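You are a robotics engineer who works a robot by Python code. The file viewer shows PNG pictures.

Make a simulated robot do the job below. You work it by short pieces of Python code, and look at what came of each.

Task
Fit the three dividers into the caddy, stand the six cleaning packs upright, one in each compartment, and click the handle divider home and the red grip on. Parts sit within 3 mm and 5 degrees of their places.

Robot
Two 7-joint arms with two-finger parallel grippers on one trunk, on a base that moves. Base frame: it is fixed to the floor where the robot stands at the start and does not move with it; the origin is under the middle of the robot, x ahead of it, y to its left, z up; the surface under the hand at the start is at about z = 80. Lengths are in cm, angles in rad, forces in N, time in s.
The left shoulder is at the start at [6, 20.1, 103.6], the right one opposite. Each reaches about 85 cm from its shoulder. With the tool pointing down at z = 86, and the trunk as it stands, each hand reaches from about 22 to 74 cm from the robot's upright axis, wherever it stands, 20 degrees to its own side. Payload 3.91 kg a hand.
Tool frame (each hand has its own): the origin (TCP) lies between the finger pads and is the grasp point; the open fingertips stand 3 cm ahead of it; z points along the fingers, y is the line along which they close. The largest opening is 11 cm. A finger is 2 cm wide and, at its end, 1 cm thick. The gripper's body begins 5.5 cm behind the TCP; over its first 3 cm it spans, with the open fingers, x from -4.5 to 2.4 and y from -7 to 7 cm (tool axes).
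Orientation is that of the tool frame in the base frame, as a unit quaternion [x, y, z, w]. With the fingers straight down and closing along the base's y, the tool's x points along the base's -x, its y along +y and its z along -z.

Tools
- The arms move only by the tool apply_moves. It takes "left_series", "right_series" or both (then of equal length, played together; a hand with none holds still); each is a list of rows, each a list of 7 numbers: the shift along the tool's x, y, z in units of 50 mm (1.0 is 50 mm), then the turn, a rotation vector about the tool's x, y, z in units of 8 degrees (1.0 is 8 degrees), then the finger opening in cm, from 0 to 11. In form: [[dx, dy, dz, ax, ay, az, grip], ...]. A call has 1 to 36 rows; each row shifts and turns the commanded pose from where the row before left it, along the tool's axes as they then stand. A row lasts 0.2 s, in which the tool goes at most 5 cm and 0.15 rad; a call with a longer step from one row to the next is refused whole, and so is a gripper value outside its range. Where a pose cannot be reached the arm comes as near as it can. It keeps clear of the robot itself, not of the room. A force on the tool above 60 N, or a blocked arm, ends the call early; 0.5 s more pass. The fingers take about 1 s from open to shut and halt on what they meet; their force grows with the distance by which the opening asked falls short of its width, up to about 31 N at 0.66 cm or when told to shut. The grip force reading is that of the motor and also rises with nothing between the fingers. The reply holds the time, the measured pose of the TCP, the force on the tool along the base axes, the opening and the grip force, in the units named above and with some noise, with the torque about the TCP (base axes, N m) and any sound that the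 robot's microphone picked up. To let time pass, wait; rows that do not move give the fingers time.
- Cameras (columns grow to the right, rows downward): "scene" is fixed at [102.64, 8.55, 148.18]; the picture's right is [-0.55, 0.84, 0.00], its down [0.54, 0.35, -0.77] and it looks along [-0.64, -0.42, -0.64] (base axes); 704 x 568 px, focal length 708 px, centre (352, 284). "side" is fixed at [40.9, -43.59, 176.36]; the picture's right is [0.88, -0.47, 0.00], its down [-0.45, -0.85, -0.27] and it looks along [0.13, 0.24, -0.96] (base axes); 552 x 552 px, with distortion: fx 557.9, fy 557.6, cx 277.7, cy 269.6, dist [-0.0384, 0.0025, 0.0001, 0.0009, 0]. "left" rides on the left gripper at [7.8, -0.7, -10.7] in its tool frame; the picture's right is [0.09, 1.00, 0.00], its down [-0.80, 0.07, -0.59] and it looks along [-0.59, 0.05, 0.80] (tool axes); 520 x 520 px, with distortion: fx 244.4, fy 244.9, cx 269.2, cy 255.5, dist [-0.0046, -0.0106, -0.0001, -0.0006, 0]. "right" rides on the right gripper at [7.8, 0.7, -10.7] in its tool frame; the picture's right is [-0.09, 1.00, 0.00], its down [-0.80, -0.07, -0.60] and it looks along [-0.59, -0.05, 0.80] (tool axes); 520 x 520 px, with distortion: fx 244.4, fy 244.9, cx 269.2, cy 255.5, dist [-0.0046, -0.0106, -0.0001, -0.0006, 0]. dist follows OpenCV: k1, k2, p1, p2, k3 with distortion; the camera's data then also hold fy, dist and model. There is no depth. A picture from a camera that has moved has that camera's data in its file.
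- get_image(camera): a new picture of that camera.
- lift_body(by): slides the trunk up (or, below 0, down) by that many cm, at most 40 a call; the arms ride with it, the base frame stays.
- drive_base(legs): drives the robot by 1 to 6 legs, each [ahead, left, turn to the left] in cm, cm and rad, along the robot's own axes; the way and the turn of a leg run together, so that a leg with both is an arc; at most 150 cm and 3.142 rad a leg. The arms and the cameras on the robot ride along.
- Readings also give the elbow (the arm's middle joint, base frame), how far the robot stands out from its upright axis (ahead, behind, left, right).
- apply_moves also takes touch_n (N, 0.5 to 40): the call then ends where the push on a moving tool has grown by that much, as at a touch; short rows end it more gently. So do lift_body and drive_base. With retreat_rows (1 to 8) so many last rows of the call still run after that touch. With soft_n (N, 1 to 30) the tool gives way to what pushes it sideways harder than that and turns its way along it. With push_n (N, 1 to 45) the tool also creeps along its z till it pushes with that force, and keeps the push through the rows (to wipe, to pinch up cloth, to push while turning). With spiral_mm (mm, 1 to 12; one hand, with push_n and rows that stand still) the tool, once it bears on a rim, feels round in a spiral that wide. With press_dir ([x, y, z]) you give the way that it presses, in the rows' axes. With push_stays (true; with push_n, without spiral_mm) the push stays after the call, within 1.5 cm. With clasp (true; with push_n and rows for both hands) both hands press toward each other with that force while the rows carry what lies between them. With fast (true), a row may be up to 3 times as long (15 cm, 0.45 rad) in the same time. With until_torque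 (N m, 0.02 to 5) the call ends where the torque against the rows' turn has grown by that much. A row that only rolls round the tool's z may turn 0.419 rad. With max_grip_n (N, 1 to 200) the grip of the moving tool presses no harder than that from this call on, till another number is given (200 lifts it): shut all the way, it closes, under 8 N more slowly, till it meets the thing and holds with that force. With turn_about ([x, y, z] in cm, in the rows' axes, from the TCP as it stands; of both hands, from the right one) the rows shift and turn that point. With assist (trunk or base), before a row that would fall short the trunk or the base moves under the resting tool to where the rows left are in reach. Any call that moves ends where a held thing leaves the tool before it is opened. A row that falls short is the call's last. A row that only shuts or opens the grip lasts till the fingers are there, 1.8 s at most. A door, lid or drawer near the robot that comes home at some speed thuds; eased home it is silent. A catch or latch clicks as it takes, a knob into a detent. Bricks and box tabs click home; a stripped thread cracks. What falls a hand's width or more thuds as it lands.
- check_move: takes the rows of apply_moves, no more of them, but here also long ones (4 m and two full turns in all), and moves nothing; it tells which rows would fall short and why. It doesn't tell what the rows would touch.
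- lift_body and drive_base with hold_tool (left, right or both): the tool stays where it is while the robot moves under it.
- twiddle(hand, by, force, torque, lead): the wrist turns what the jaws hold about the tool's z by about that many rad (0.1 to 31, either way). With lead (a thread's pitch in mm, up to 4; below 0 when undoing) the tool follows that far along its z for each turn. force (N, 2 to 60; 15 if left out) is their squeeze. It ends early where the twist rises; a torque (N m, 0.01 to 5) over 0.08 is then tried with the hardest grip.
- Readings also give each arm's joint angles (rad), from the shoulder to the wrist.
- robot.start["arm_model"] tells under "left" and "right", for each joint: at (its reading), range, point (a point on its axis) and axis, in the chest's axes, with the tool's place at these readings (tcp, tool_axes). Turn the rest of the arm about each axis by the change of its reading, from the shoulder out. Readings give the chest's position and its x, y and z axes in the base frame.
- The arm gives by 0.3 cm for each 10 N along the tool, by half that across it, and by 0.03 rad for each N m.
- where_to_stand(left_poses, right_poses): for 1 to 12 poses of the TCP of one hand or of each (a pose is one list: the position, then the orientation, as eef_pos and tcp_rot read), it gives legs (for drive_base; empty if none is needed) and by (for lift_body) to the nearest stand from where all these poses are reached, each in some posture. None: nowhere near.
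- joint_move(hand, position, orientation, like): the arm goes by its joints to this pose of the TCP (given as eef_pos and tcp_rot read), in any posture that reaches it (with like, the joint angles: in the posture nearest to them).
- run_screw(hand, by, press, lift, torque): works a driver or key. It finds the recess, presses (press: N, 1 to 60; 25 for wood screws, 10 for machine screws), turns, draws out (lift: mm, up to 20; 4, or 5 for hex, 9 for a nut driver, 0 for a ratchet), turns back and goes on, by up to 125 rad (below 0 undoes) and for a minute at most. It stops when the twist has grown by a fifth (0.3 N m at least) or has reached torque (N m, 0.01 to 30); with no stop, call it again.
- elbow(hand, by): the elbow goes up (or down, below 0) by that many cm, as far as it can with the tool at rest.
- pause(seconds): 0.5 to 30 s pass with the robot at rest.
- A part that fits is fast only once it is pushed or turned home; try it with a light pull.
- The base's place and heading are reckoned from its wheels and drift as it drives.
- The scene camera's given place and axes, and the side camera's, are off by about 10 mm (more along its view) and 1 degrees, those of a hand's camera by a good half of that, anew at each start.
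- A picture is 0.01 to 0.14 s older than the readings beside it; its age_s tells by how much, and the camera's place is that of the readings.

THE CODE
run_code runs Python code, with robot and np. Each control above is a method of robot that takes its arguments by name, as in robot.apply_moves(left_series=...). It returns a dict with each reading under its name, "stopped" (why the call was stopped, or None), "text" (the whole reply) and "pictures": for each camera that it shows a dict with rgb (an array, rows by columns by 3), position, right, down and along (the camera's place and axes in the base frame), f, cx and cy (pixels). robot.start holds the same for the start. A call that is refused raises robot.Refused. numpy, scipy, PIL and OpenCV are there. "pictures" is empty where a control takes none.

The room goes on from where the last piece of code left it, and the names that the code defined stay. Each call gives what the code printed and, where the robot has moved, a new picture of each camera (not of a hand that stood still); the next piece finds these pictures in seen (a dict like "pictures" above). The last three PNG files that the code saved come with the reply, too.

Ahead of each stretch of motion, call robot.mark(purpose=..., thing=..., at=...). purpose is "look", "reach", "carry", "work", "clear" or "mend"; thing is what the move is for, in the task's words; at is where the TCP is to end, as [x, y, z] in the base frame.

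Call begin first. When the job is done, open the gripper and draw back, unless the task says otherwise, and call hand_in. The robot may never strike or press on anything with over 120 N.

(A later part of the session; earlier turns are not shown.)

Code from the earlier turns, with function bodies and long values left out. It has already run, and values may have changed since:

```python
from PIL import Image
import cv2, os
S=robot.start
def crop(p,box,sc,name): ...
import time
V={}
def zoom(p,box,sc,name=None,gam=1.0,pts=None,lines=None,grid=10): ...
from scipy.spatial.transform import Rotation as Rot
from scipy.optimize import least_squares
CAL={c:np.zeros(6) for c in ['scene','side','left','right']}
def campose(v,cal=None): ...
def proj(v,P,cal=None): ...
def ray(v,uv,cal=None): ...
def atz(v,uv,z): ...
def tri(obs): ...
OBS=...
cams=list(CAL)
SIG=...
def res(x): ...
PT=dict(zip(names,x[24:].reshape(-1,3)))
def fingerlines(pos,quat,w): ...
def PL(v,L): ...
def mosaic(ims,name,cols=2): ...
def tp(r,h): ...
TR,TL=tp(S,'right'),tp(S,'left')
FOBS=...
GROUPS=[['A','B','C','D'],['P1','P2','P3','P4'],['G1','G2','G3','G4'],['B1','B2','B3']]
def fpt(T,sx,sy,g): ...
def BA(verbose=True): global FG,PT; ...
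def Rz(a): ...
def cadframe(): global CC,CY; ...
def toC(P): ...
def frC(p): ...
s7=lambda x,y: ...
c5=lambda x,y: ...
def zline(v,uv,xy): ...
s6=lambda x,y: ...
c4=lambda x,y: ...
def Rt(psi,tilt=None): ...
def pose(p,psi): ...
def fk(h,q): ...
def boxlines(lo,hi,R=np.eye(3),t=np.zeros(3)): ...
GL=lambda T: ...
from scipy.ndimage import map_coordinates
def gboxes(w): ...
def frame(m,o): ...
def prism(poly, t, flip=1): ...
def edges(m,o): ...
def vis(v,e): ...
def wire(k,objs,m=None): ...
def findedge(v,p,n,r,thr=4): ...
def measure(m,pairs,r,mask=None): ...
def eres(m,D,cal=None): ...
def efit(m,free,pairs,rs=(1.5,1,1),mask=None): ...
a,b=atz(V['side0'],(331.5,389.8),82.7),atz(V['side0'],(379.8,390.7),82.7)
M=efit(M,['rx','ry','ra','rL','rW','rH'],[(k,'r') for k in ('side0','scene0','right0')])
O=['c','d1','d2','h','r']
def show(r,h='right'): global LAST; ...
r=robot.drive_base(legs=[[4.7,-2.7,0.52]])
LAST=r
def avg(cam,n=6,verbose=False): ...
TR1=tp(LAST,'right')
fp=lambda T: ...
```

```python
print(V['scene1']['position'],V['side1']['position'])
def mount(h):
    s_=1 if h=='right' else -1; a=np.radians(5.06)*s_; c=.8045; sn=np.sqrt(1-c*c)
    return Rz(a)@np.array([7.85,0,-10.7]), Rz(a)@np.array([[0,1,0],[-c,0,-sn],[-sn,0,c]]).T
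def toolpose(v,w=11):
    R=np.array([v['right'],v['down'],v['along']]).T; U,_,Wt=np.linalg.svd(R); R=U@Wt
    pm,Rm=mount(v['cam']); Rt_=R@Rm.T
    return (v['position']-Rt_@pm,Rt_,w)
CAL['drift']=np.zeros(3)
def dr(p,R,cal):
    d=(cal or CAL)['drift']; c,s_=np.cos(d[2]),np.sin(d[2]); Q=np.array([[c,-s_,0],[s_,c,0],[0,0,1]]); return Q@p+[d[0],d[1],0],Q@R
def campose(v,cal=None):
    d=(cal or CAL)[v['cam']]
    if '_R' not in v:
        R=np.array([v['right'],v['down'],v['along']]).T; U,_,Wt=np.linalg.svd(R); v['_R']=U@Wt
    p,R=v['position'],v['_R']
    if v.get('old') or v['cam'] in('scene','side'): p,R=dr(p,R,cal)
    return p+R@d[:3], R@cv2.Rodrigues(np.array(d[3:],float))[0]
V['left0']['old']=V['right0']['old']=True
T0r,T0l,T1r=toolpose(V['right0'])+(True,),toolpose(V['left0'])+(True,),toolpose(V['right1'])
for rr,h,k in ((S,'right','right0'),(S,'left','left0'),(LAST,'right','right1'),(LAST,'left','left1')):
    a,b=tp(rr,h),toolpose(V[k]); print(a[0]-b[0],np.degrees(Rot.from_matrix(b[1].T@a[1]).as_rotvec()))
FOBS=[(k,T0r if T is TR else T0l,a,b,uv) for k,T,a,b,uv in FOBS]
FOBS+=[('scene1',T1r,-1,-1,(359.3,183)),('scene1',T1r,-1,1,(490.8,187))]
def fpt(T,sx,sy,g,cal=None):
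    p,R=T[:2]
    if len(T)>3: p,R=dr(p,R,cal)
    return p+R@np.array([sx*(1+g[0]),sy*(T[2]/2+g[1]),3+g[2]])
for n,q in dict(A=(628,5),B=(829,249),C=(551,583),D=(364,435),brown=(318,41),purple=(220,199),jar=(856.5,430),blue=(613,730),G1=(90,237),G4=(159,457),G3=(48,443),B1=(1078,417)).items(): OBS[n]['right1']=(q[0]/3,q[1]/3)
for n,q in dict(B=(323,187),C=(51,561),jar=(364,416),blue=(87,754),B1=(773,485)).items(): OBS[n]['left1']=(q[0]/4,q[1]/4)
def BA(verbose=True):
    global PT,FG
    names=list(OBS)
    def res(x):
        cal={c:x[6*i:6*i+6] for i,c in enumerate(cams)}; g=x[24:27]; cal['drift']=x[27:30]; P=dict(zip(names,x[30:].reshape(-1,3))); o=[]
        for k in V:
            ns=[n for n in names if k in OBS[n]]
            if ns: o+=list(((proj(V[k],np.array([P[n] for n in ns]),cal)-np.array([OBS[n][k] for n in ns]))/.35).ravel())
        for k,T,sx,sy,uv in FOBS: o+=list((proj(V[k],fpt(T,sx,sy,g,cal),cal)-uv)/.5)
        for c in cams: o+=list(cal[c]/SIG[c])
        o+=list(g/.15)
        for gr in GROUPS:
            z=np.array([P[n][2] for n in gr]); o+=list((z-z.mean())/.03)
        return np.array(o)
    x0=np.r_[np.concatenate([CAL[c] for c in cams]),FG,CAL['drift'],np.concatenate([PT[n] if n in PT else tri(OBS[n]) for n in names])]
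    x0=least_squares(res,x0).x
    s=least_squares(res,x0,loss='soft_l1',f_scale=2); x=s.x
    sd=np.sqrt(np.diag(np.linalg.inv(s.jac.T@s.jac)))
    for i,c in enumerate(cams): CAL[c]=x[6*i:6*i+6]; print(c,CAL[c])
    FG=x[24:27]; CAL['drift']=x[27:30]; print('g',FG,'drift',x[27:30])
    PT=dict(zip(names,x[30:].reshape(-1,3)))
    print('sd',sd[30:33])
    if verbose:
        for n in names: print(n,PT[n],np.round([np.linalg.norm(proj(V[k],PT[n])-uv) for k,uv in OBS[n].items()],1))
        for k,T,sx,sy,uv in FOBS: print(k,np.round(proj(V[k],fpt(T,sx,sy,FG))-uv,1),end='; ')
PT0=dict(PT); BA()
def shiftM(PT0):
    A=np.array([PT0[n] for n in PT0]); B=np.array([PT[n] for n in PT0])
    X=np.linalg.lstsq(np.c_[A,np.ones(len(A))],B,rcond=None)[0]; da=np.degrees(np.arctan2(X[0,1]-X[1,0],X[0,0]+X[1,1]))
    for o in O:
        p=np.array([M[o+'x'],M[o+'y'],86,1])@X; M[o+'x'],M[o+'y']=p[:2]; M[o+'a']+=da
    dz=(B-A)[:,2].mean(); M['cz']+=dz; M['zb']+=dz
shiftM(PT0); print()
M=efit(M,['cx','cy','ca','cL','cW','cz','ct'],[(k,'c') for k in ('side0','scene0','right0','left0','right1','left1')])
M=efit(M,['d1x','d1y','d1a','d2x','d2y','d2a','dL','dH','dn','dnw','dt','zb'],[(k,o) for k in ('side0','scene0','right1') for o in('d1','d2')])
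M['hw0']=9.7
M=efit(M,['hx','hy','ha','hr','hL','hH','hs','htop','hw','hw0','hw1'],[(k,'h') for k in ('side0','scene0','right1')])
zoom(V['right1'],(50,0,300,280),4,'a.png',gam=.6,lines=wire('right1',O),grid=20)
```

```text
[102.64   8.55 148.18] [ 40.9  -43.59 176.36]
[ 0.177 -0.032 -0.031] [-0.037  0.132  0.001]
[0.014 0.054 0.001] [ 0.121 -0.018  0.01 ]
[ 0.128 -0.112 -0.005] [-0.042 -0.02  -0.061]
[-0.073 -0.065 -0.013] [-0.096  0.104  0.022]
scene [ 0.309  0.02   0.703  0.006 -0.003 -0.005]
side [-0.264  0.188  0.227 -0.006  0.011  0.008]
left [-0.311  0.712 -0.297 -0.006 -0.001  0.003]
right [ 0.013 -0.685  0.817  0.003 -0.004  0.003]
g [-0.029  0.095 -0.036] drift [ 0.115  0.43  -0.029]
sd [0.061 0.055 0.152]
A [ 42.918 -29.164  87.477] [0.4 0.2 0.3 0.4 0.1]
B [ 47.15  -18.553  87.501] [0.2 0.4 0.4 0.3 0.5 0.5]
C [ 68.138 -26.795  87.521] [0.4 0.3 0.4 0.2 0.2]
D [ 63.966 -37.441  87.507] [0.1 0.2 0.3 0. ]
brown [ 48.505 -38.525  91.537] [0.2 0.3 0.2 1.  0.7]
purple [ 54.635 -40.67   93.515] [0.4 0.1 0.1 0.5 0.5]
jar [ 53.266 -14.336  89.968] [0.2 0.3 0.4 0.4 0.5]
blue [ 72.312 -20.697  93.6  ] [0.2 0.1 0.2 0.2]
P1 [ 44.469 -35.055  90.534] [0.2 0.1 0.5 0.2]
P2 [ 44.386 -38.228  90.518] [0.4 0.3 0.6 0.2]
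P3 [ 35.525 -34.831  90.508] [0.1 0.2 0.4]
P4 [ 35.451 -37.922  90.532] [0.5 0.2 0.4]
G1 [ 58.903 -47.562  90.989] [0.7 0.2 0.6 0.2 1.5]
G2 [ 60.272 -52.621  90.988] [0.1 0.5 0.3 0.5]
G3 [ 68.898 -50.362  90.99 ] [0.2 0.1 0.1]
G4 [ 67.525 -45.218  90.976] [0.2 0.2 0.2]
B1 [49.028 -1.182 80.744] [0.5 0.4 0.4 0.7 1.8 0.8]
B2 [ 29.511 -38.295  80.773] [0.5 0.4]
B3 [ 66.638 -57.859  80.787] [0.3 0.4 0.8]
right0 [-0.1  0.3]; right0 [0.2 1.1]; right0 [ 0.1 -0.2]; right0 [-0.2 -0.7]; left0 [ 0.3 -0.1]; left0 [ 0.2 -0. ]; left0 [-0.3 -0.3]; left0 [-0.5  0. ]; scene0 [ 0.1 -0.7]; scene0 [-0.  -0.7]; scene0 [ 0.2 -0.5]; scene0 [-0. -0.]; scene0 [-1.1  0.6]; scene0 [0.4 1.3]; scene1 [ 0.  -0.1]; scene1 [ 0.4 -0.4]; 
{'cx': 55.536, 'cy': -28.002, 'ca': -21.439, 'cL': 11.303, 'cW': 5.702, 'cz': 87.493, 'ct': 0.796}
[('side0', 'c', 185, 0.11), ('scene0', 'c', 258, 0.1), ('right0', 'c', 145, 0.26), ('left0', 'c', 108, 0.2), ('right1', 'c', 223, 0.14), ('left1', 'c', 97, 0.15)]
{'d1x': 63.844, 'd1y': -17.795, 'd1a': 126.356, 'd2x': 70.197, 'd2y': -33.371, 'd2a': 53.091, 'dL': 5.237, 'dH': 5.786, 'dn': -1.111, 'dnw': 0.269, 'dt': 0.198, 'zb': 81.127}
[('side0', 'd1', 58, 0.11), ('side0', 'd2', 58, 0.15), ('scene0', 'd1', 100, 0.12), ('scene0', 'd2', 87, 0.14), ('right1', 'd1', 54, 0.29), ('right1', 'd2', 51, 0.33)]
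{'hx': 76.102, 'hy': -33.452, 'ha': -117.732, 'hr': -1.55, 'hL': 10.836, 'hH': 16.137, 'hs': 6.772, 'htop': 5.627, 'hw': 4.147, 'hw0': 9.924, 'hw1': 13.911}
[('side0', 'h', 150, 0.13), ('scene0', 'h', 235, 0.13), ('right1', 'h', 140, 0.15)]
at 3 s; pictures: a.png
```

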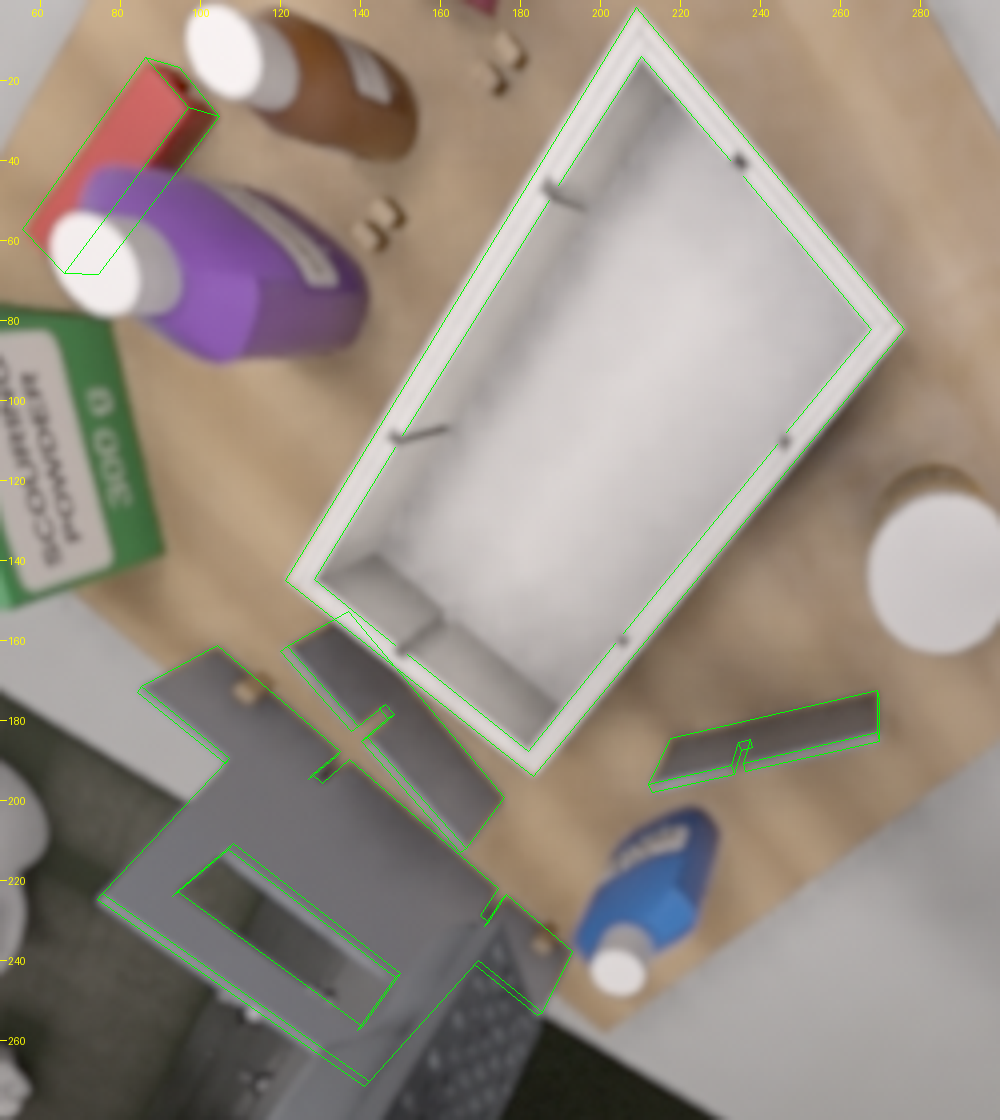

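```python
from scipy.spatial.transform import Slerp
ZB=80.8
def cadframe():
    global CC,CY
    CC=np.array([M['cx'],M['cy'],M['cz']]); CY=np.radians(M['ca'])
cadframe()
def ang(d): return np.degrees(np.arctan2(d[1],d[0]))
PK=dict(green=dict(p=np.mean([PT['G%d'%i] for i in(1,2,3,4)],0),a=ang(PT['G4']-PT['G1']+PT['G3']-PT['G2']),L=4.47,W=2.65),
 pink=dict(p=np.mean([PT['P%d'%i] for i in(1,2,3,4)],0),a=ang(PT['P1']-PT['P3']+PT['P2']-PT['P4']),L=4.47,W=1.56),
 jar=dict(p=PT['jar'],a=0,L=2.66,W=2.66),brown=dict(p=PT['brown'],a=0,L=1.55,W=1.55,cap=1.0),
 blue=dict(p=PT['blue'],a=-38,L=2.95,W=1.55,cap=1.1),purple=dict(p=PT['purple'],a=-103,L=2.65,W=1.95,cap=1.2))
def solids(o):
    if o in PK:
        k=PK[o]; H=k.get('H',k['p'][2]-ZB); L,W=k['L'],k['W']
        B=[((-L,-W,-H),(L,W,-1.7 if 'cap' in k else 0))]
        if 'cap' in k: c=k['cap']; B.append(((-c,-c,-1.8),(c,c,0)))
        return Rz(np.radians(k['a'])),np.array(k['p']),B
    R,t=frame(M,o)
    if o=='c':
        L,W,z,w=M['cL'],M['cW'],M['cz'],M['ct']
        B=[((-L,-W,ZB),(L,-W+w,z)),((-L,W-w,ZB),(L,W,z)),((-L,-W,ZB),(-L+w,W,z)),((L-w,-W,ZB),(L,W,z))]
    elif o=='h':
        B=[((-M['hL'],-.2,-.3),(M['hL'],.2,M['dH']))]
        for f in np.arange(0,1,.2):
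            s_=M['hs']*(1-f)+M['htop']*f; z=lambda f:M['dH']*(1-f)+M['hH']*f; B.append(((-s_,-.2,z(f)),(s_,.2,z(f+.2))))
    elif o=='r': B=[((-4,-.9,0),(4,.9,M['rH']))]
    else: B=[((-M['dL'],-.2,-.3),(M['dL'],.2,M['dH']))]
    return R,t,B
def surf(B,st=.35):
    P=[]
    for lo,hi in B:
        g=[np.linspace(lo[i],hi[i],int((hi[i]-lo[i])/st)+2) for i in range(3)]
        for ax in range(3):
            gg=list(g); gg[ax]=np.array([lo[ax],hi[ax]]); P.append(np.stack(np.meshgrid(*gg),-1).reshape(-1,3))
    return np.concatenate(P)
def sdf(o,P):
    R,t,B=solids(o); Q=(P-t)@R; best=1e9
    for lo,hi in B:
        d=np.maximum(np.array(lo)-Q,Q-np.array(hi)); best=min(best,(np.linalg.norm(np.maximum(d,0),axis=1)+np.minimum(d.max(1),0)).min())
    return best
ALL=O+list(PK)
HELD=None
def clear(poses,lim=2.5,held='auto'):
    held=HELD if held=='auto' else held
    res={}
    for i,(p,R,w) in enumerate(poses):
        G=surf(gboxes(w))@R.T+p; sets=[('g',G)]
        if held: sets.append(('held',(surf(solids(held[0])[2])@held[1].T+held[2])@R.T+p))
        for nm,P in sets:
            for o in ALL:
                if held and o==held[0]: continue
                d=sdf(o,P)
                if d<res.get((nm,o),(lim,))[0]: res[(nm,o)]=(round(float(d),2),i)
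    return res
def cur(w=None):
    p=dict(robot.get_image(camera='right')['pictures']['right']); p['cam']='right'
    return toolpose(p,LAST['right_grip_width'] if w is None else w)
GRIP=11.
def plan(wps,v=4.0,om=.135,blend=4.,start=None,acc=3):
    # wps: (pos,R,grip); rounded corners, eased ends
    s0=start or cur(GRIP); W=[s0]+[(np.array(p,float),R,g) for p,R,g in wps]
    X=np.array([w[0] for w in W]); sl=Slerp(range(len(W)),Rot.from_matrix([w[1] for w in W])); n=len(W)-1
    u=np.linspace(0,n,n*200+1); lin=lambda u:np.stack([np.interp(u,range(n+1),X[:,k]) for k in range(3)],-1); P=lin(u)
    for i in range(1,n):
        a=min(.5,blend/max(1e-6,np.linalg.norm(X[i]-X[i-1]))); b=min(.5,blend/max(1e-6,np.linalg.norm(X[i+1]-X[i])))
        m=(u>i-a)&(u<i+b); t=np.where(u[m]<i,.5*(u[m]-i+a)/a,.5+.5*(u[m]-i)/b)[:,None]
        P[m]=(1-t)**2*lin(i-a)+2*t*(1-t)*X[i]+t*t*lin(i+b)
    Rs=sl(u); G=np.interp(u,range(n+1),[w[2] for w in W])
    c=np.r_[0,np.cumsum(np.maximum(np.linalg.norm(np.diff(P,axis=0),axis=1)/v,(Rs[:-1].inv()*Rs[1:]).magnitude()/om)+1e-9)]
    N=1
    while True:
        k=np.arange(N); wt=np.minimum(1,np.minimum(k+1,N-k)/acc)
        if wt.sum()>=c[-1]: break
        N+=1
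    uu=np.clip(np.interp(np.cumsum(wt)/wt.sum()*c[-1],c,u),0,n)
    return [s0]+[(np.array([np.interp(x,u,P[:,k]) for k in range(3)]),sl(x).as_matrix(),float(np.interp(x,u,G))) for x in uu]
def rows(path):
    return [[float(x) for x in np.r_[a[1].T@(b[0]-a[0])/5,np.degrees(Rot.from_matrix(a[1].T@b[1]).as_rotvec())/8,b[2]]] for a,b in zip(path[:-1],path[1:])]
def chk(path,**k):
    print(len(path)-1,'rows',clear(path,**k)); print(robot.check_move(right_series=rows(path))['text'])
LOG=[]
def run(path,**k):
    global GRIP
    r=robot.apply_moves(right_series=rows(path),**k); GRIP=path[-1][2]; show(r)
    T=cur(); a=tp(r,'right'); LOG.append((T,a))
    print('  true',T[0],'err',T[0]-path[-1][0],np.degrees(Rot.from_matrix(T[1]@path[-1][1].T).as_rotvec()))
    return r
def grip(w,**k):
    global GRIP
    r=robot.apply_moves(right_series=[[0,0,0,0,0,0,w]],**k); GRIP=w; show(r); return r
def mark(p,t,at): robot.mark(purpose=p,thing=t,at=[round(float(x),1) for x in at])
def Ry(d): return Rot.from_euler('y',d,degrees=True).as_matrix()
def dgrasp(c,a,ztop,d0,tilt,depth):
    R=Rt(a-180)@Ry(tilt); e=Rz(np.radians(a))[:,0]
    return np.array([c[0],c[1],ztop])-d0*e+R[:,2]*(depth-3),R
zt=M['zb']+M['dH']; print(zt,{k:(v['p'],v['a']) for k,v in PK.items()})
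g1=dgrasp((M['d1x'],M['d1y']),M['d1a'],zt,-.2,0,3); print(clear([g1+(3,)]))
for d0,tilt,dep in [(0,0,2.5),(3,0,2.5),(3.4,0,2),(3.3,10,2.5),(3.3,15,2.7),(3.3,20,2.8),(3,25,2.8)]:
    g2=dgrasp((M['d2x'],M['d2y']),M['d2a'],zt,d0,tilt,dep); p2=dgrasp(frC([M['g2'],0,0]),M['ca']+90,87.4,d0,tilt,dep)
    print(d0,tilt,g2[1][:,2],clear([g2+(2,)]),clear([p2+(1.4,)]))
path=plan([(g1[0]+[0,0,12],g1[1],3.),(g1[0]+[0,0,5.5],g1[1],3.)]); chk(path)
```

```text
86.91337791920122 {'green': (array([ 63.899, -48.941,  90.986]), np.float64(14.942828485755868)), 'pink': (array([ 39.958, -36.509,  90.523]), np.float64(-1.6984708282329757)), 'jar': (array([ 53.266, -14.336,  89.968]), 0), 'brown': (array([ 48.505, -38.525,  91.537]), 0), 'blue': (array([ 72.312, -20.697,  93.6  ]), -38), 'purple': (array([ 54.635, -40.67 ,  93.515]), -103)}
{('g', 'd1'): (1.3, 0), ('g', 'blue'): (1.7, 0)}
0 0 [ 0.  0. -1.] {('g', 'c'): (1.53, 0), ('g', 'd2'): (0.8, 0), ('g', 'h'): (-0.2, 0)} {}
3 0 [ 0.  0. -1.] {('g', 'c'): (0.73, 0), ('g', 'd2'): (0.8, 0), ('g', 'h'): (-0.05, 0)} {('g', 'c'): (0.91, 0)}
3.4 0 [ 0.  0. -1.] {('g', 'c'): (0.75, 0), ('g', 'd2'): (0.8, 0), ('g', 'h'): (0.03, 0)} {('g', 'c'): (0.51, 0)}
3.3 10 [ 0.104  0.139 -0.985] {('g', 'c'): (0.62, 0), ('g', 'd2'): (0.8, 0), ('g', 'h'): (0.18, 0)} {('g', 'c'): (0.58, 0), ('g', 'purple'): (1.35, 0)}
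3.3 15 [ 0.155  0.207 -0.966] {('g', 'c'): (0.6, 0), ('g', 'd2'): (0.8, 0), ('g', 'h'): (0.26, 0)} {('g', 'c'): (0.54, 0), ('g', 'purple'): (0.6, 0)}
3.3 20 [ 0.205  0.273 -0.94 ] {('g', 'c'): (0.59, 0), ('g', 'd2'): (0.8, 0), ('g', 'h'): (0.4, 0)} {('g', 'c'): (0.49, 0), ('g', 'purple'): (-0.03, 0)}
3 25 [ 0.254  0.338 -0.906] {('g', 'c'): (0.63, 0), ('g', 'd2'): (0.8, 0), ('g', 'h'): (0.58, 0)} {('g', 'c'): (0.69, 0), ('g', 'purple'): (-0.45, 0)}
15 rows {}
every row is in reach
at 3 s; pictures: scene, side
```

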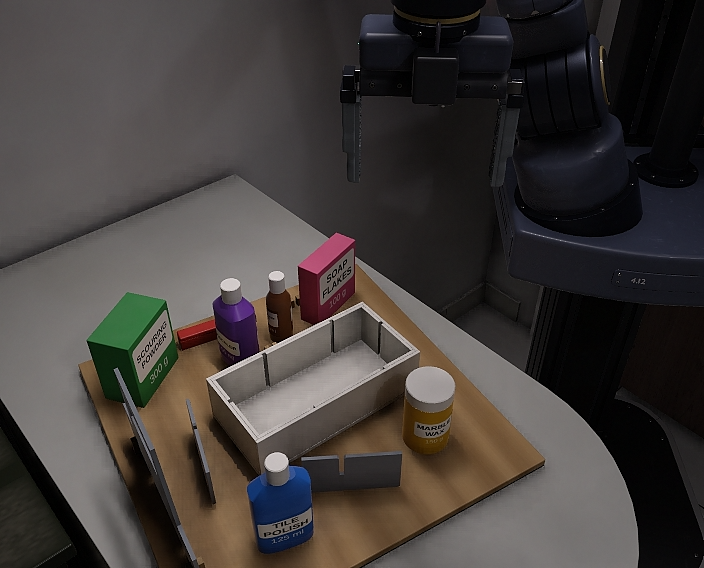

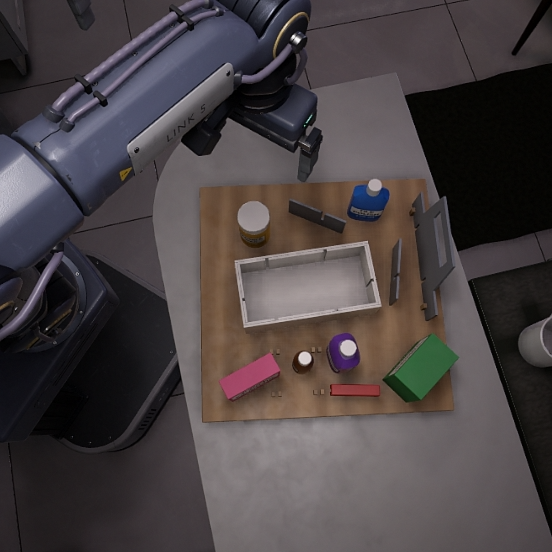

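```python
mark('reach','first cross divider',g1[0])
run(path)
def snap(i,cs=('right','scene','side'),n=5):
    for c in cs: V[c+str(i)]=avg(c,n)
    V['right'+str(i)]['w']=LAST['right_grip_width']
snap(2)
T2=toolpose(V['right2'],V['right2']['w'])
zoom(V['right2'],(0,0,520,340),2,'a.png',gam=.6,lines=wire('right2',['c','d1']),pts=proj(V['right2'],fp(T2)),grid=20)
zoom(V['scene2'],(290,380,410,500),8,'b.png',gam=.6,lines=wire('scene2',['d1']),pts=proj(V['scene2'],fp(T2)))
zoom(V['right2'],(210,130,330,300),6,'c.png',gam=.6,lines=wire('right2',['d1']),pts=proj(V['right2'],fp(T2)))
```

```text
t 7.6 pos [63.57, -17.68, 92.43] psi -54.00 z [ 0.  0. -1.] F [-0.2, -0.7, -0.1] T [0.04, -0.01, -0.04] w 2.89 0.0 q [0.33, 0.576, -0.227, 1.686, -0.276, 0.735, 1.119] stop None
  | right joints allow a turn about the tool's z of: [2.618, -4.712]
  true [ 63.585 -17.684  92.242] err [-0.141 -0.05  -0.171] [-0.145 -0.071 -0.135]
at 8 s; pictures: scene, right, side, a.png, b.png, c.png
```

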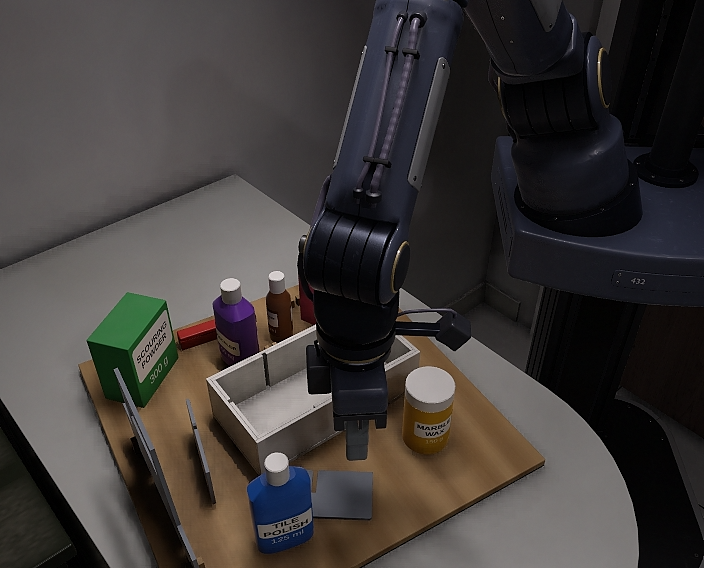

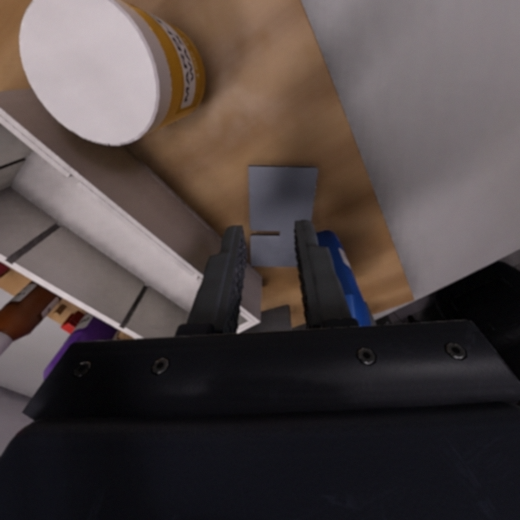

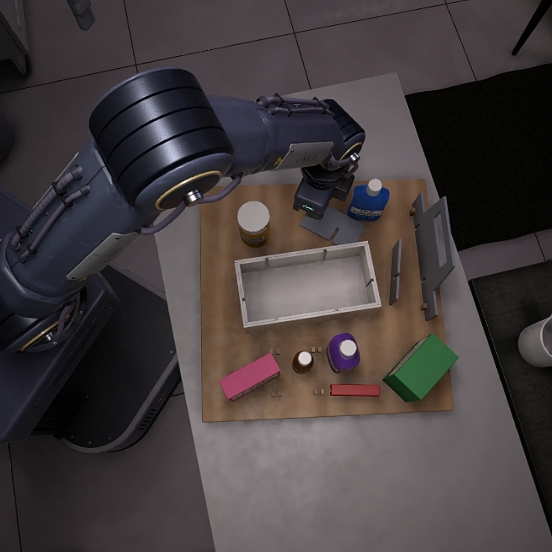

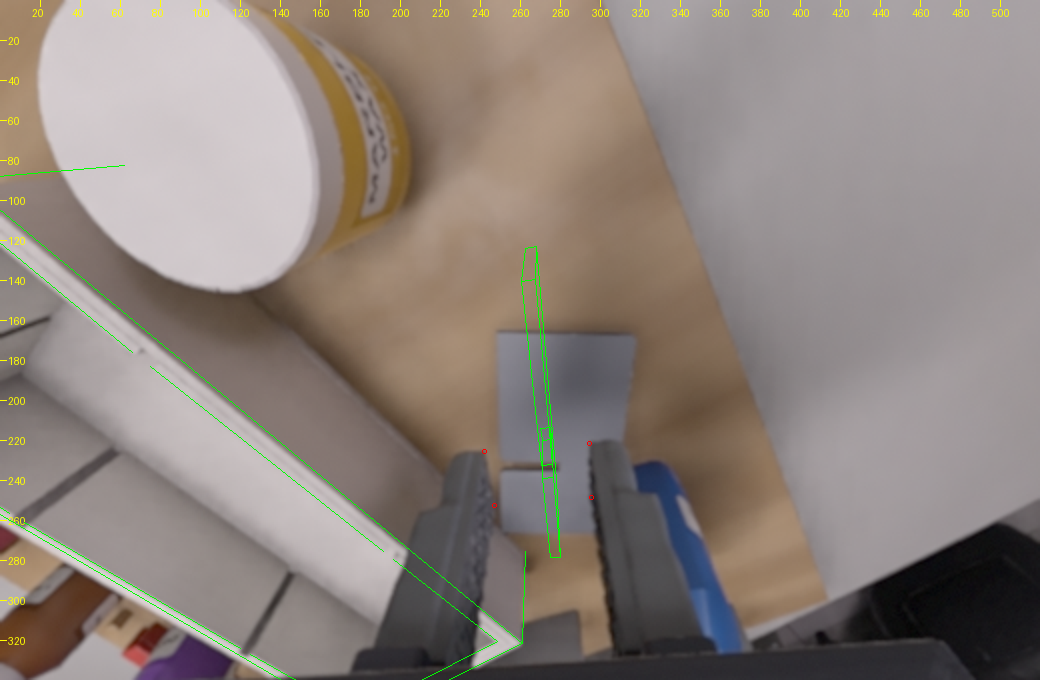

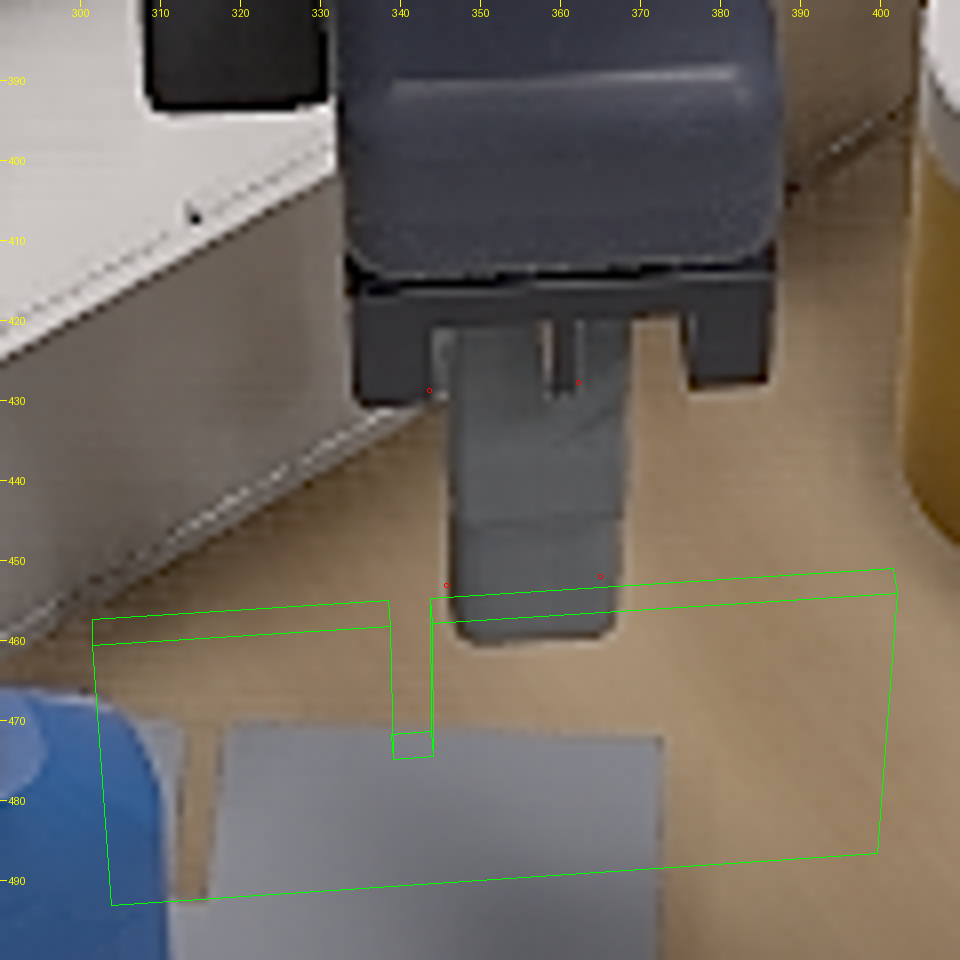

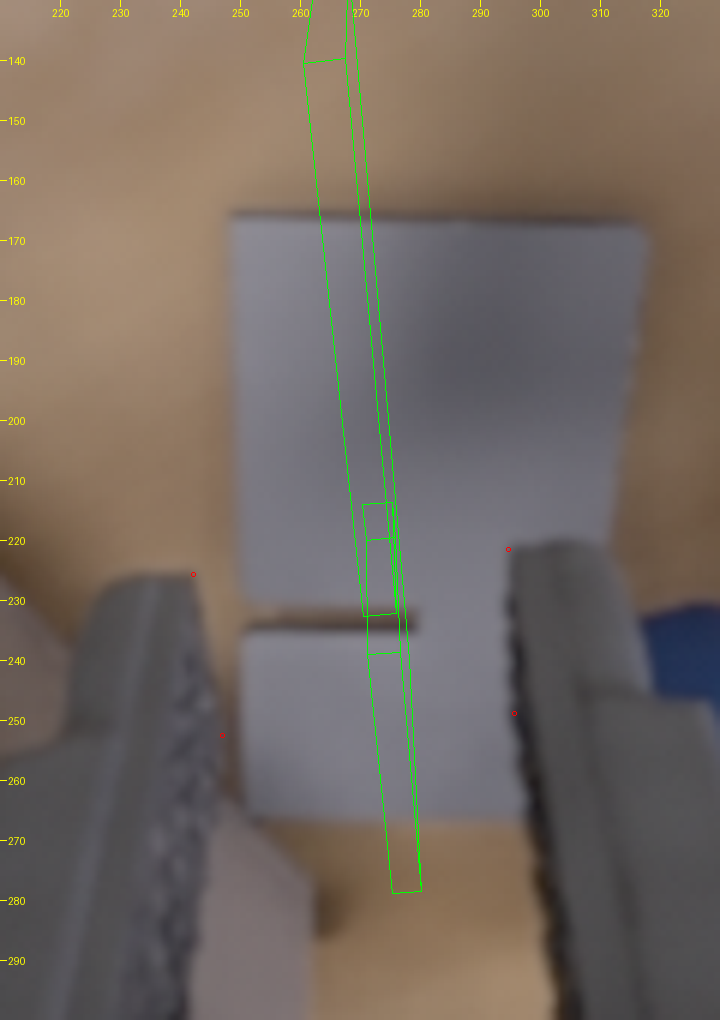

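```python
print(LAST['text'])
z6=lambda x,y:(210+x/6,130+y/6)
c=[atz(V['right2'],z6(*q),81.2) for q in [(231,220),(650,229),(247,824)]]; print(c,np.linalg.norm(c[1]-c[0]),np.linalg.norm(c[2]-c[0]))
a=ang(c[0]-c[2]); b=c[1]+(c[2]-c[0])/2
M.update(d1x=b[0],d1y=b[1],d1a=a,d1r=-90.,d1z=81.0)
M1=efit(M,['d1x','d1y','d1a','d1z','dL','dH','dn','dnw'],[(k,'d1') for k in ('side2','scene2','right2')],rs=(3,2,1,1))
mosaic([zoom(V['right2'],(230,150,340,280),5,gam=.6,lines=wire('right2',['d1'],M1)),zoom(V['side2'],(290,190,400,260),6,gam=.6,lines=wire('side2',['d1'],M1)),zoom(V['scene2'],(290,460,390,530),6,gam=.6),zoom(V['side2'],(290,190,400,260),6,gam=.6)],'a.png')
d=lambda a,b:Image.fromarray(np.clip(128+2*(V[a]['fl']/V[a]['fl'][300:420,250:450].mean()-V[b]['fl']/V[b]['fl'][300:420,250:450].mean())*100,0,255).astype(np.uint8))
d('side2','side1').crop((190,165,470,425)).resize((840,780)).save('b.png'); d('scene2','scene1').crop((70,220,470,568)).resize((1000,870)).save('c.png')
```

```text
clock: 7.6
left_eef_pos: [40.63, 11.29, 123.73]
left_tcp_rot: [-0.248, 0.969, 0.001, -0.001]
left_ft_force: [0.6, -0.3, 0.4]
left_torque: [-0.03, 0.01, 0.0]
left_grip_width: 10.99
left_gripper_force: 0.0
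left_joint angles: [-0.848, 0.522, 0.007, 1.288, -0.23, 1.6, 0.88]
left_elbow: [11.32, 22.99, 143.34]
right_eef_pos: [63.57, -17.68, 92.43]
right_tcp_rot: [0.454, 0.891, 0.0, 0.0]
right_ft_force: [-0.2, -0.7, -0.1]
right_torque: [0.04, -0.01, -0.04]
right_grip_width: 2.89
right_gripper_force: 0.0
right_joint angles: [0.33, 0.576, -0.227, 1.686, -0.276, 0.735, 1.119]
right_elbow: [42.63, -21.29, 136.21]
right joints allow a turn about the tool's z of: [2.618, -4.712]
trunk travel left (down, up): [-55.9, 3.1]
robot x, y, heading: [5.45, -1.93, 0.5]
stands out: [49.3, 28.7, 29.8, 47.1]
chest position: [5.49, -1.45, 111.56]
chest axes: [[0.8771, 0.4803, -0.0017], [-0.4803, 0.8771, 0.0011], [0.002, -0.0001, 1.0]]
[array([ 61.126, -17.029,  81.2  ]), array([ 66.166, -14.146,  81.2  ]), array([ 66.426, -26.371,  81.2  ])] 5.806493463164408 10.74094629333556
{'d1x': 68.9, 'd1y': -18.672, 'd1a': 119.589, 'd1z': 81.16, 'dL': 5.211, 'dH': 5.959, 'dn': -1.024, 'dnw': 0.236}
[('side2', 'd1', 40, 0.44), ('scene2', 'd1', 68, 0.44), ('right2', 'd1', 78, 0.17)]
at 8 s; pictures: a.png, b.png, c.png
```

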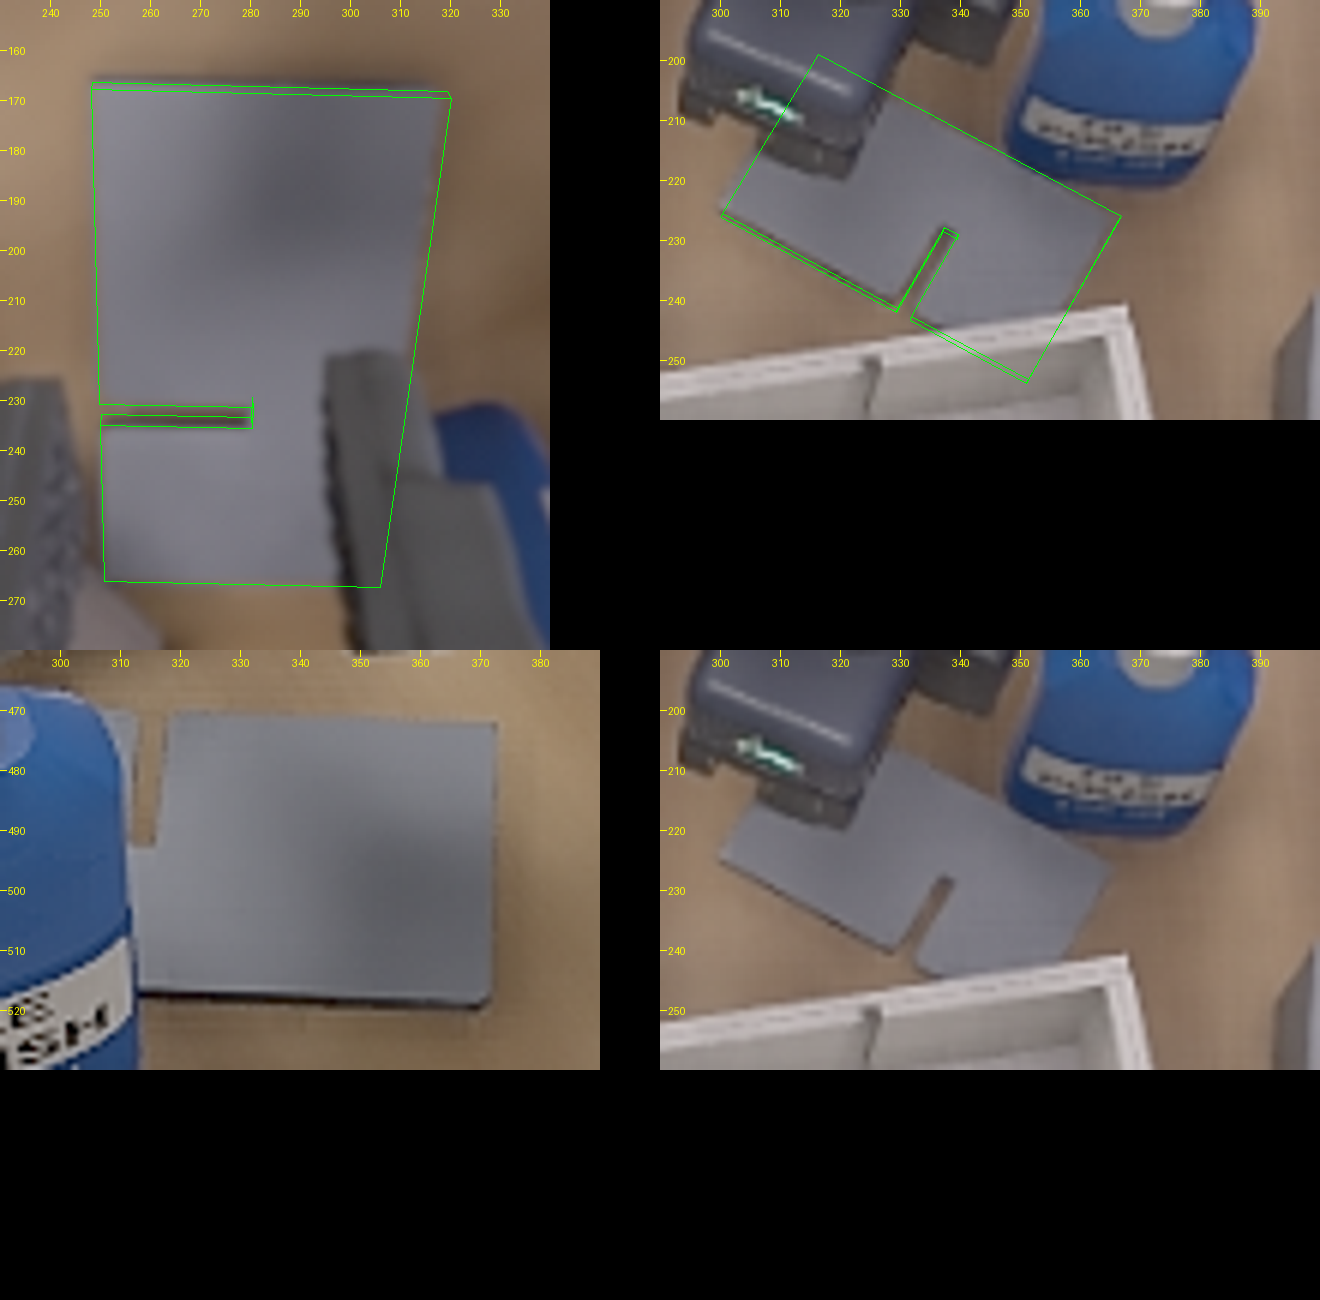

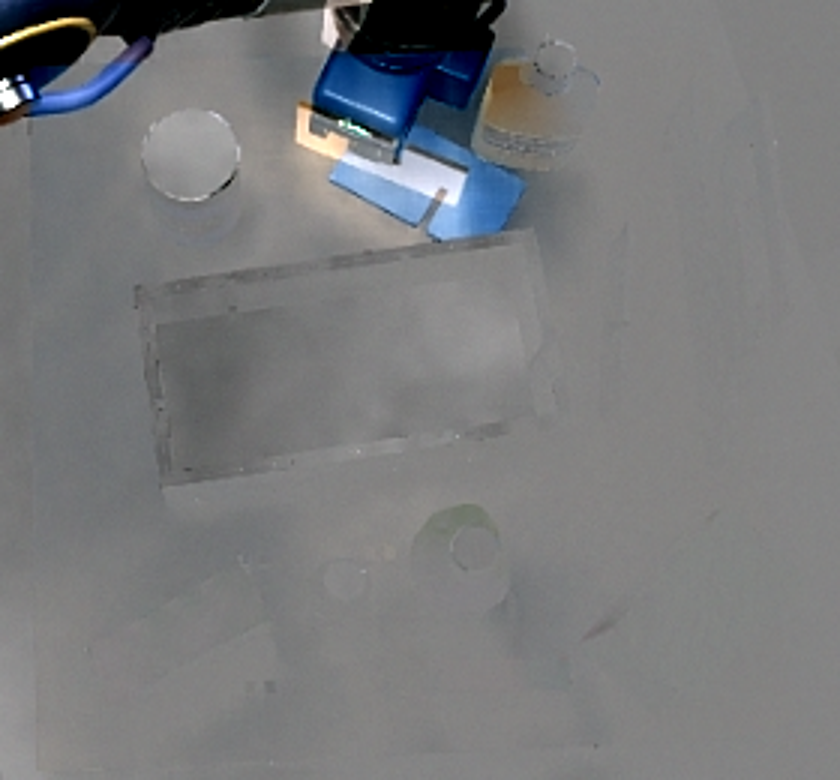

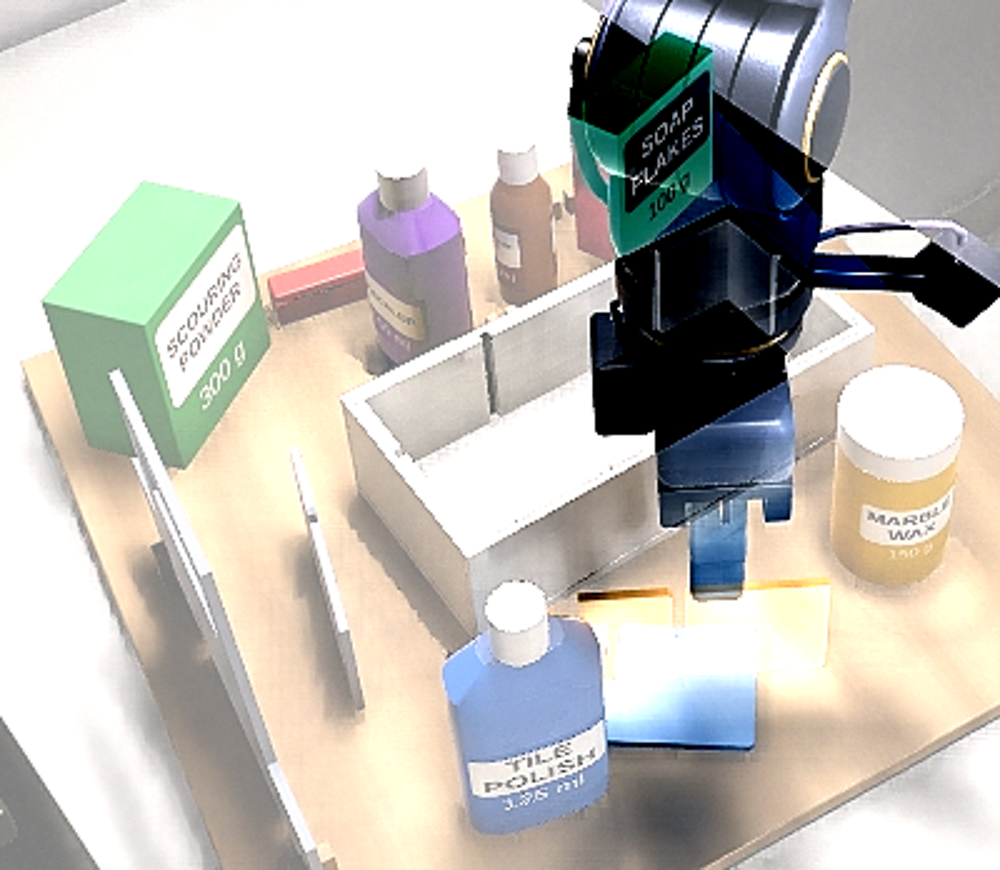

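```python
pl=robot.get_image(camera='left')['pictures']['left']; print(pl['position'],V['left1']['position'],pl['along'],V['left1']['along'])
_edges=edges
def edges(m,o):
    if o[0]=='d' or o[0]=='h':
        H,w,c=m['dH'],m['dnw'],.25
        if o[0]=='d':
            L,n=m['dL'],m['dn']; E=prism([(-L,c),(L,c),(L,H),(n+w,H),(n+w,m['nz']),(n-w,m['nz']),(n-w,H),(-L,H)],m['dt'])
        else:
            L=m['hL']; a,b=m['g1'],m['g2']
            E=prism([(-L,c),(a-w,c),(a-w,H/2),(a+w,H/2),(a+w,c),(b-w,c),(b-w,H/2),(b+w,H/2),(b+w,c),(L,c),(L,H),(m['hs'],H),(m['htop'],m['hH']),(-m['htop'],m['hH']),(-m['hs'],H),(-L,H)],m['dt'])
            E+=prism([(-m['hw'],m['hw0']),(m['hw'],m['hw0']),(m['hw'],m['hw1']),(-m['hw'],m['hw1'])],m['dt'],-1)
        R,t=frame(m,o); return [(R@a+t,R@b+t,R@n1,R@n2) for a,b,n1,n2 in E]
    if o[0]=='c' and o!='c': return _edges({**m,'cx':m[o+'x'],'cy':m[o+'y'],'ca':m[o+'a']},'c')
    return _edges(m,o)
M.update(d0x=63.844,d0y=-17.795,d0a=126.356,zb=80.88,dH=6.04,nz=3.1,hH=16.39,hw0=10.17,hw1=14.16,rH=2.3)
M.update(d1x=69.0,d1y=-18.6,d1a=119.6,d1z=81.1)
for o,k in (('G','green'),('P','pink')): M.update({o+'x':PK[k]['p'][0],o+'y':PK[k]['p'][1],o+'a':PK[k]['a'],o+'L':PK[k]['L'],o+'W':PK[k]['W'],o+'H':PK[k]['p'][2]-M['zb']})
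def hit(c,P,R,t,B,pad):
    o=(c-t)@R; d=(P-c)@R; d=np.where(abs(d)<1e-9,1e-9,d); B=np.array(B,float)
    t0=(B[:,0]-pad-o)/d; t1=(B[:,1]+pad-o)/d
    a=np.minimum(t0,t1).max(1); b=np.maximum(t0,t1).min(1)
    return bool(np.any((a<b)&(a<1-.15/np.linalg.norm(d))&(a>0)))
ALIAS={'G':'green','P':'pink'}
def mkmask(objs,Ts):
    So={o:solids(o) for o in objs}
    def mask(k,o,p,P):
        c=campose(V[k])[0]
        for T in Ts:
            if hit(c,P,T[1],T[0],gboxes(T[2]),.1): return False
        for n,(R,t,B) in So.items():
            if hit(c,P,R,t,B,-.04 if n==ALIAS.get(o,o) else .05): return False
        return True
    return mask
st0=['c','d0','d2','h','r']+list(PK); st2=['c','d1','d2','h','r']+list(PK)
T1l=toolpose(V['left1'])
SETS=[([(k,o) for k in('side0','scene0','right0','left0') for o in ('c','d0','d2','h','G','P')],mkmask(st0,[dr(*T0r[:2],None)+(11,),dr(*T0l[:2],None)+(11,)])),
([(k,o) for k in('right1','left1') for o in ('c','d0','d2','h','G')]+[('side1','P')],mkmask(st0,[T1r,T1l])),
([('right2','c'),('right2','d1'),('side2','d1'),('scene2','d1')],mkmask(st2,[T2]))]
FREE='cx cy ca cL cW cz ct d0x d0y d0a d1x d1y d1a d1z d2x d2y d2a dL dH dn dnw nz zb hx hy ha hr hL hH hs htop hw hw0 hw1 Gx Gy Ga GL GW GH Px Py Pa PL PW PH'.split()
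def GBA(rs=(3,1.5,1.2)):
    global FG
    for r in rs:
        D=sum([measure(M,p,r if p[0][0]=='right2' else min(r,1.3),mk) for p,mk in SETS],[])
        m0=np.array([M[f] for f in FREE])
        def unp(x):
            cal={c:x[6*i:6*i+6] for i,c in enumerate(cams)}; cal['drift']=x[27:30]; return cal,x[24:27],{**M,**dict(zip(FREE,x[30:]))}
        def res(x):
            cal,g,m=unp(x); e=np.concatenate(eres(m,D,cal))/.3
            o=[np.sign(e)*np.sqrt(np.log1p(e*e))*.5]
            o+=[(proj(V[k],fpt(T,sx,sy,g,cal),cal)-uv)/.5 for k,T,sx,sy,uv in FOBS]
            o+=[cal[c]/SIG[c] for c in cams]+[g/.15,(x[30:]-m0)*.5]
            return np.concatenate(o)
        s=least_squares(res,np.r_[np.concatenate([CAL[c] for c in cams]),FG,CAL['drift'],m0],x_scale='jac',max_nfev=8)
        cal,FG,m=unp(s.x); CAL.update(cal); M.update(m)
    print(CAL,FG); print({f:round(float(M[f]),3) for f in FREE}); print([(k,o,len(e),round(float(np.median(abs(e))),2)) for (k,o,_),e in zip(D,eres(M,D))])
    cadframe()
t=time.time(); GBA(); print(time.time()-t)
zoom(V['right2'],(0,80,340,340),4,'a.png',gam=.8,lines=wire('right2',['c','d1']),pts=proj(V['right2'],fp(T2)),grid=20)
```

```text
[ 34.04   6.94 134.38] [ 34.1    7.02 134.4 ] [ 0.492  0.331 -0.805] [ 0.494  0.331 -0.804]
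{'scene': array([ 0.212,  0.112,  0.695,  0.007, -0.002, -0.003]), 'side': array([-0.058,  0.441, -0.091, -0.003,  0.009,  0.009]), 'left': array([-0.301,  0.724, -0.309, -0.006, -0.002,  0.005]), 'right': array([ 0.049, -0.662,  0.797,  0.004, -0.006,  0.002]), 'drift': array([-0.01 ,  0.153, -0.025])} [-0.03   0.096 -0.042]
{'cx': 55.502, 'cy': -28.079, 'ca': -21.337, 'cL': 11.318, 'cW': 5.715, 'cz': 87.48, 'ct': 0.804, 'd0x': 63.831, 'd0y': -17.836, 'd0a': 126.499, 'd1x': 68.86, 'd1y': -18.449, 'd1a': 119.631, 'd1z': 81.339, 'd2x': 70.182, 'd2y': -33.431, 'd2a': 53.28, 'dL': 5.234, 'dH': 6.013, 'dn': -1.109, 'dnw': 0.259, 'nz': 3.121, 'zb': 80.936, 'hx': 76.079, 'hy': -33.499, 'ha': -117.577, 'hr': -1.599, 'hL': 10.863, 'hH': 16.467, 'hs': 6.819, 'htop': 5.616, 'hw': 4.19, 'hw0': 10.582, 'hw1': 14.15, 'Gx': 63.939, 'Gy': -49.047, 'Ga': 15.079, 'GL': 4.471, 'GW': 2.672, 'GH': 10.063, 'Px': 39.935, 'Py': -36.658, 'Pa': -1.552, 'PL': 4.475, 'PW': 1.57, 'PH': 9.564}
[('side0', 'c', 185, 0.08), ('side0', 'd0', 55, 0.12), ('side0', 'd2', 53, 0.11), ('side0', 'h', 148, 0.12), ('side0', 'G', 59, 0.16), ('side0', 'P', 32, 0.16), ('scene0', 'c', 251, 0.13), ('scene0', 'd0', 86, 0.14), ('scene0', 'd2', 81, 0.15), ('scene0', 'h', 217, 0.09), ('scene0', 'G', 114, 0.13), ('scene0', 'P', 62, 0.15), ('right0', 'c', 133, 0.22), ('right0', 'd0', 21, 0.34), ('right0', 'd2', 19, 0.66), ('right0', 'h', 12, 0.12), ('right0', 'G', 44, 0.51), ('right0', 'P', 55, 0.21), ('left0', 'c', 69, 0.13), ('left0', 'd0', 18, 0.09), ('left0', 'G', 44, 0.27), ('left0', 'P', 72, 0.14), ('right1', 'c', 223, 0.1), ('right1', 'd0', 50, 0.21), ('right1', 'd2', 50, 0.29), ('right1', 'h', 116, 0.15), ('right1', 'G', 94, 0.23), ('left1', 'c', 97, 0.22), ('left1', 'd0', 53, 0.11), ('left1', 'd2', 15, 0.15), ('left1',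 'h', 32, 0.18), ('side1', 'P', 52, 0.17), ('right2', 'c', 190, 0.14), ('right2', 'd1', 101, 0.21), ('side2', 'd1', 48, 0.29), ('scene2', 'd1', 58, 0.15)]
15.69977331161499
at 8 s; pictures: a.png
```

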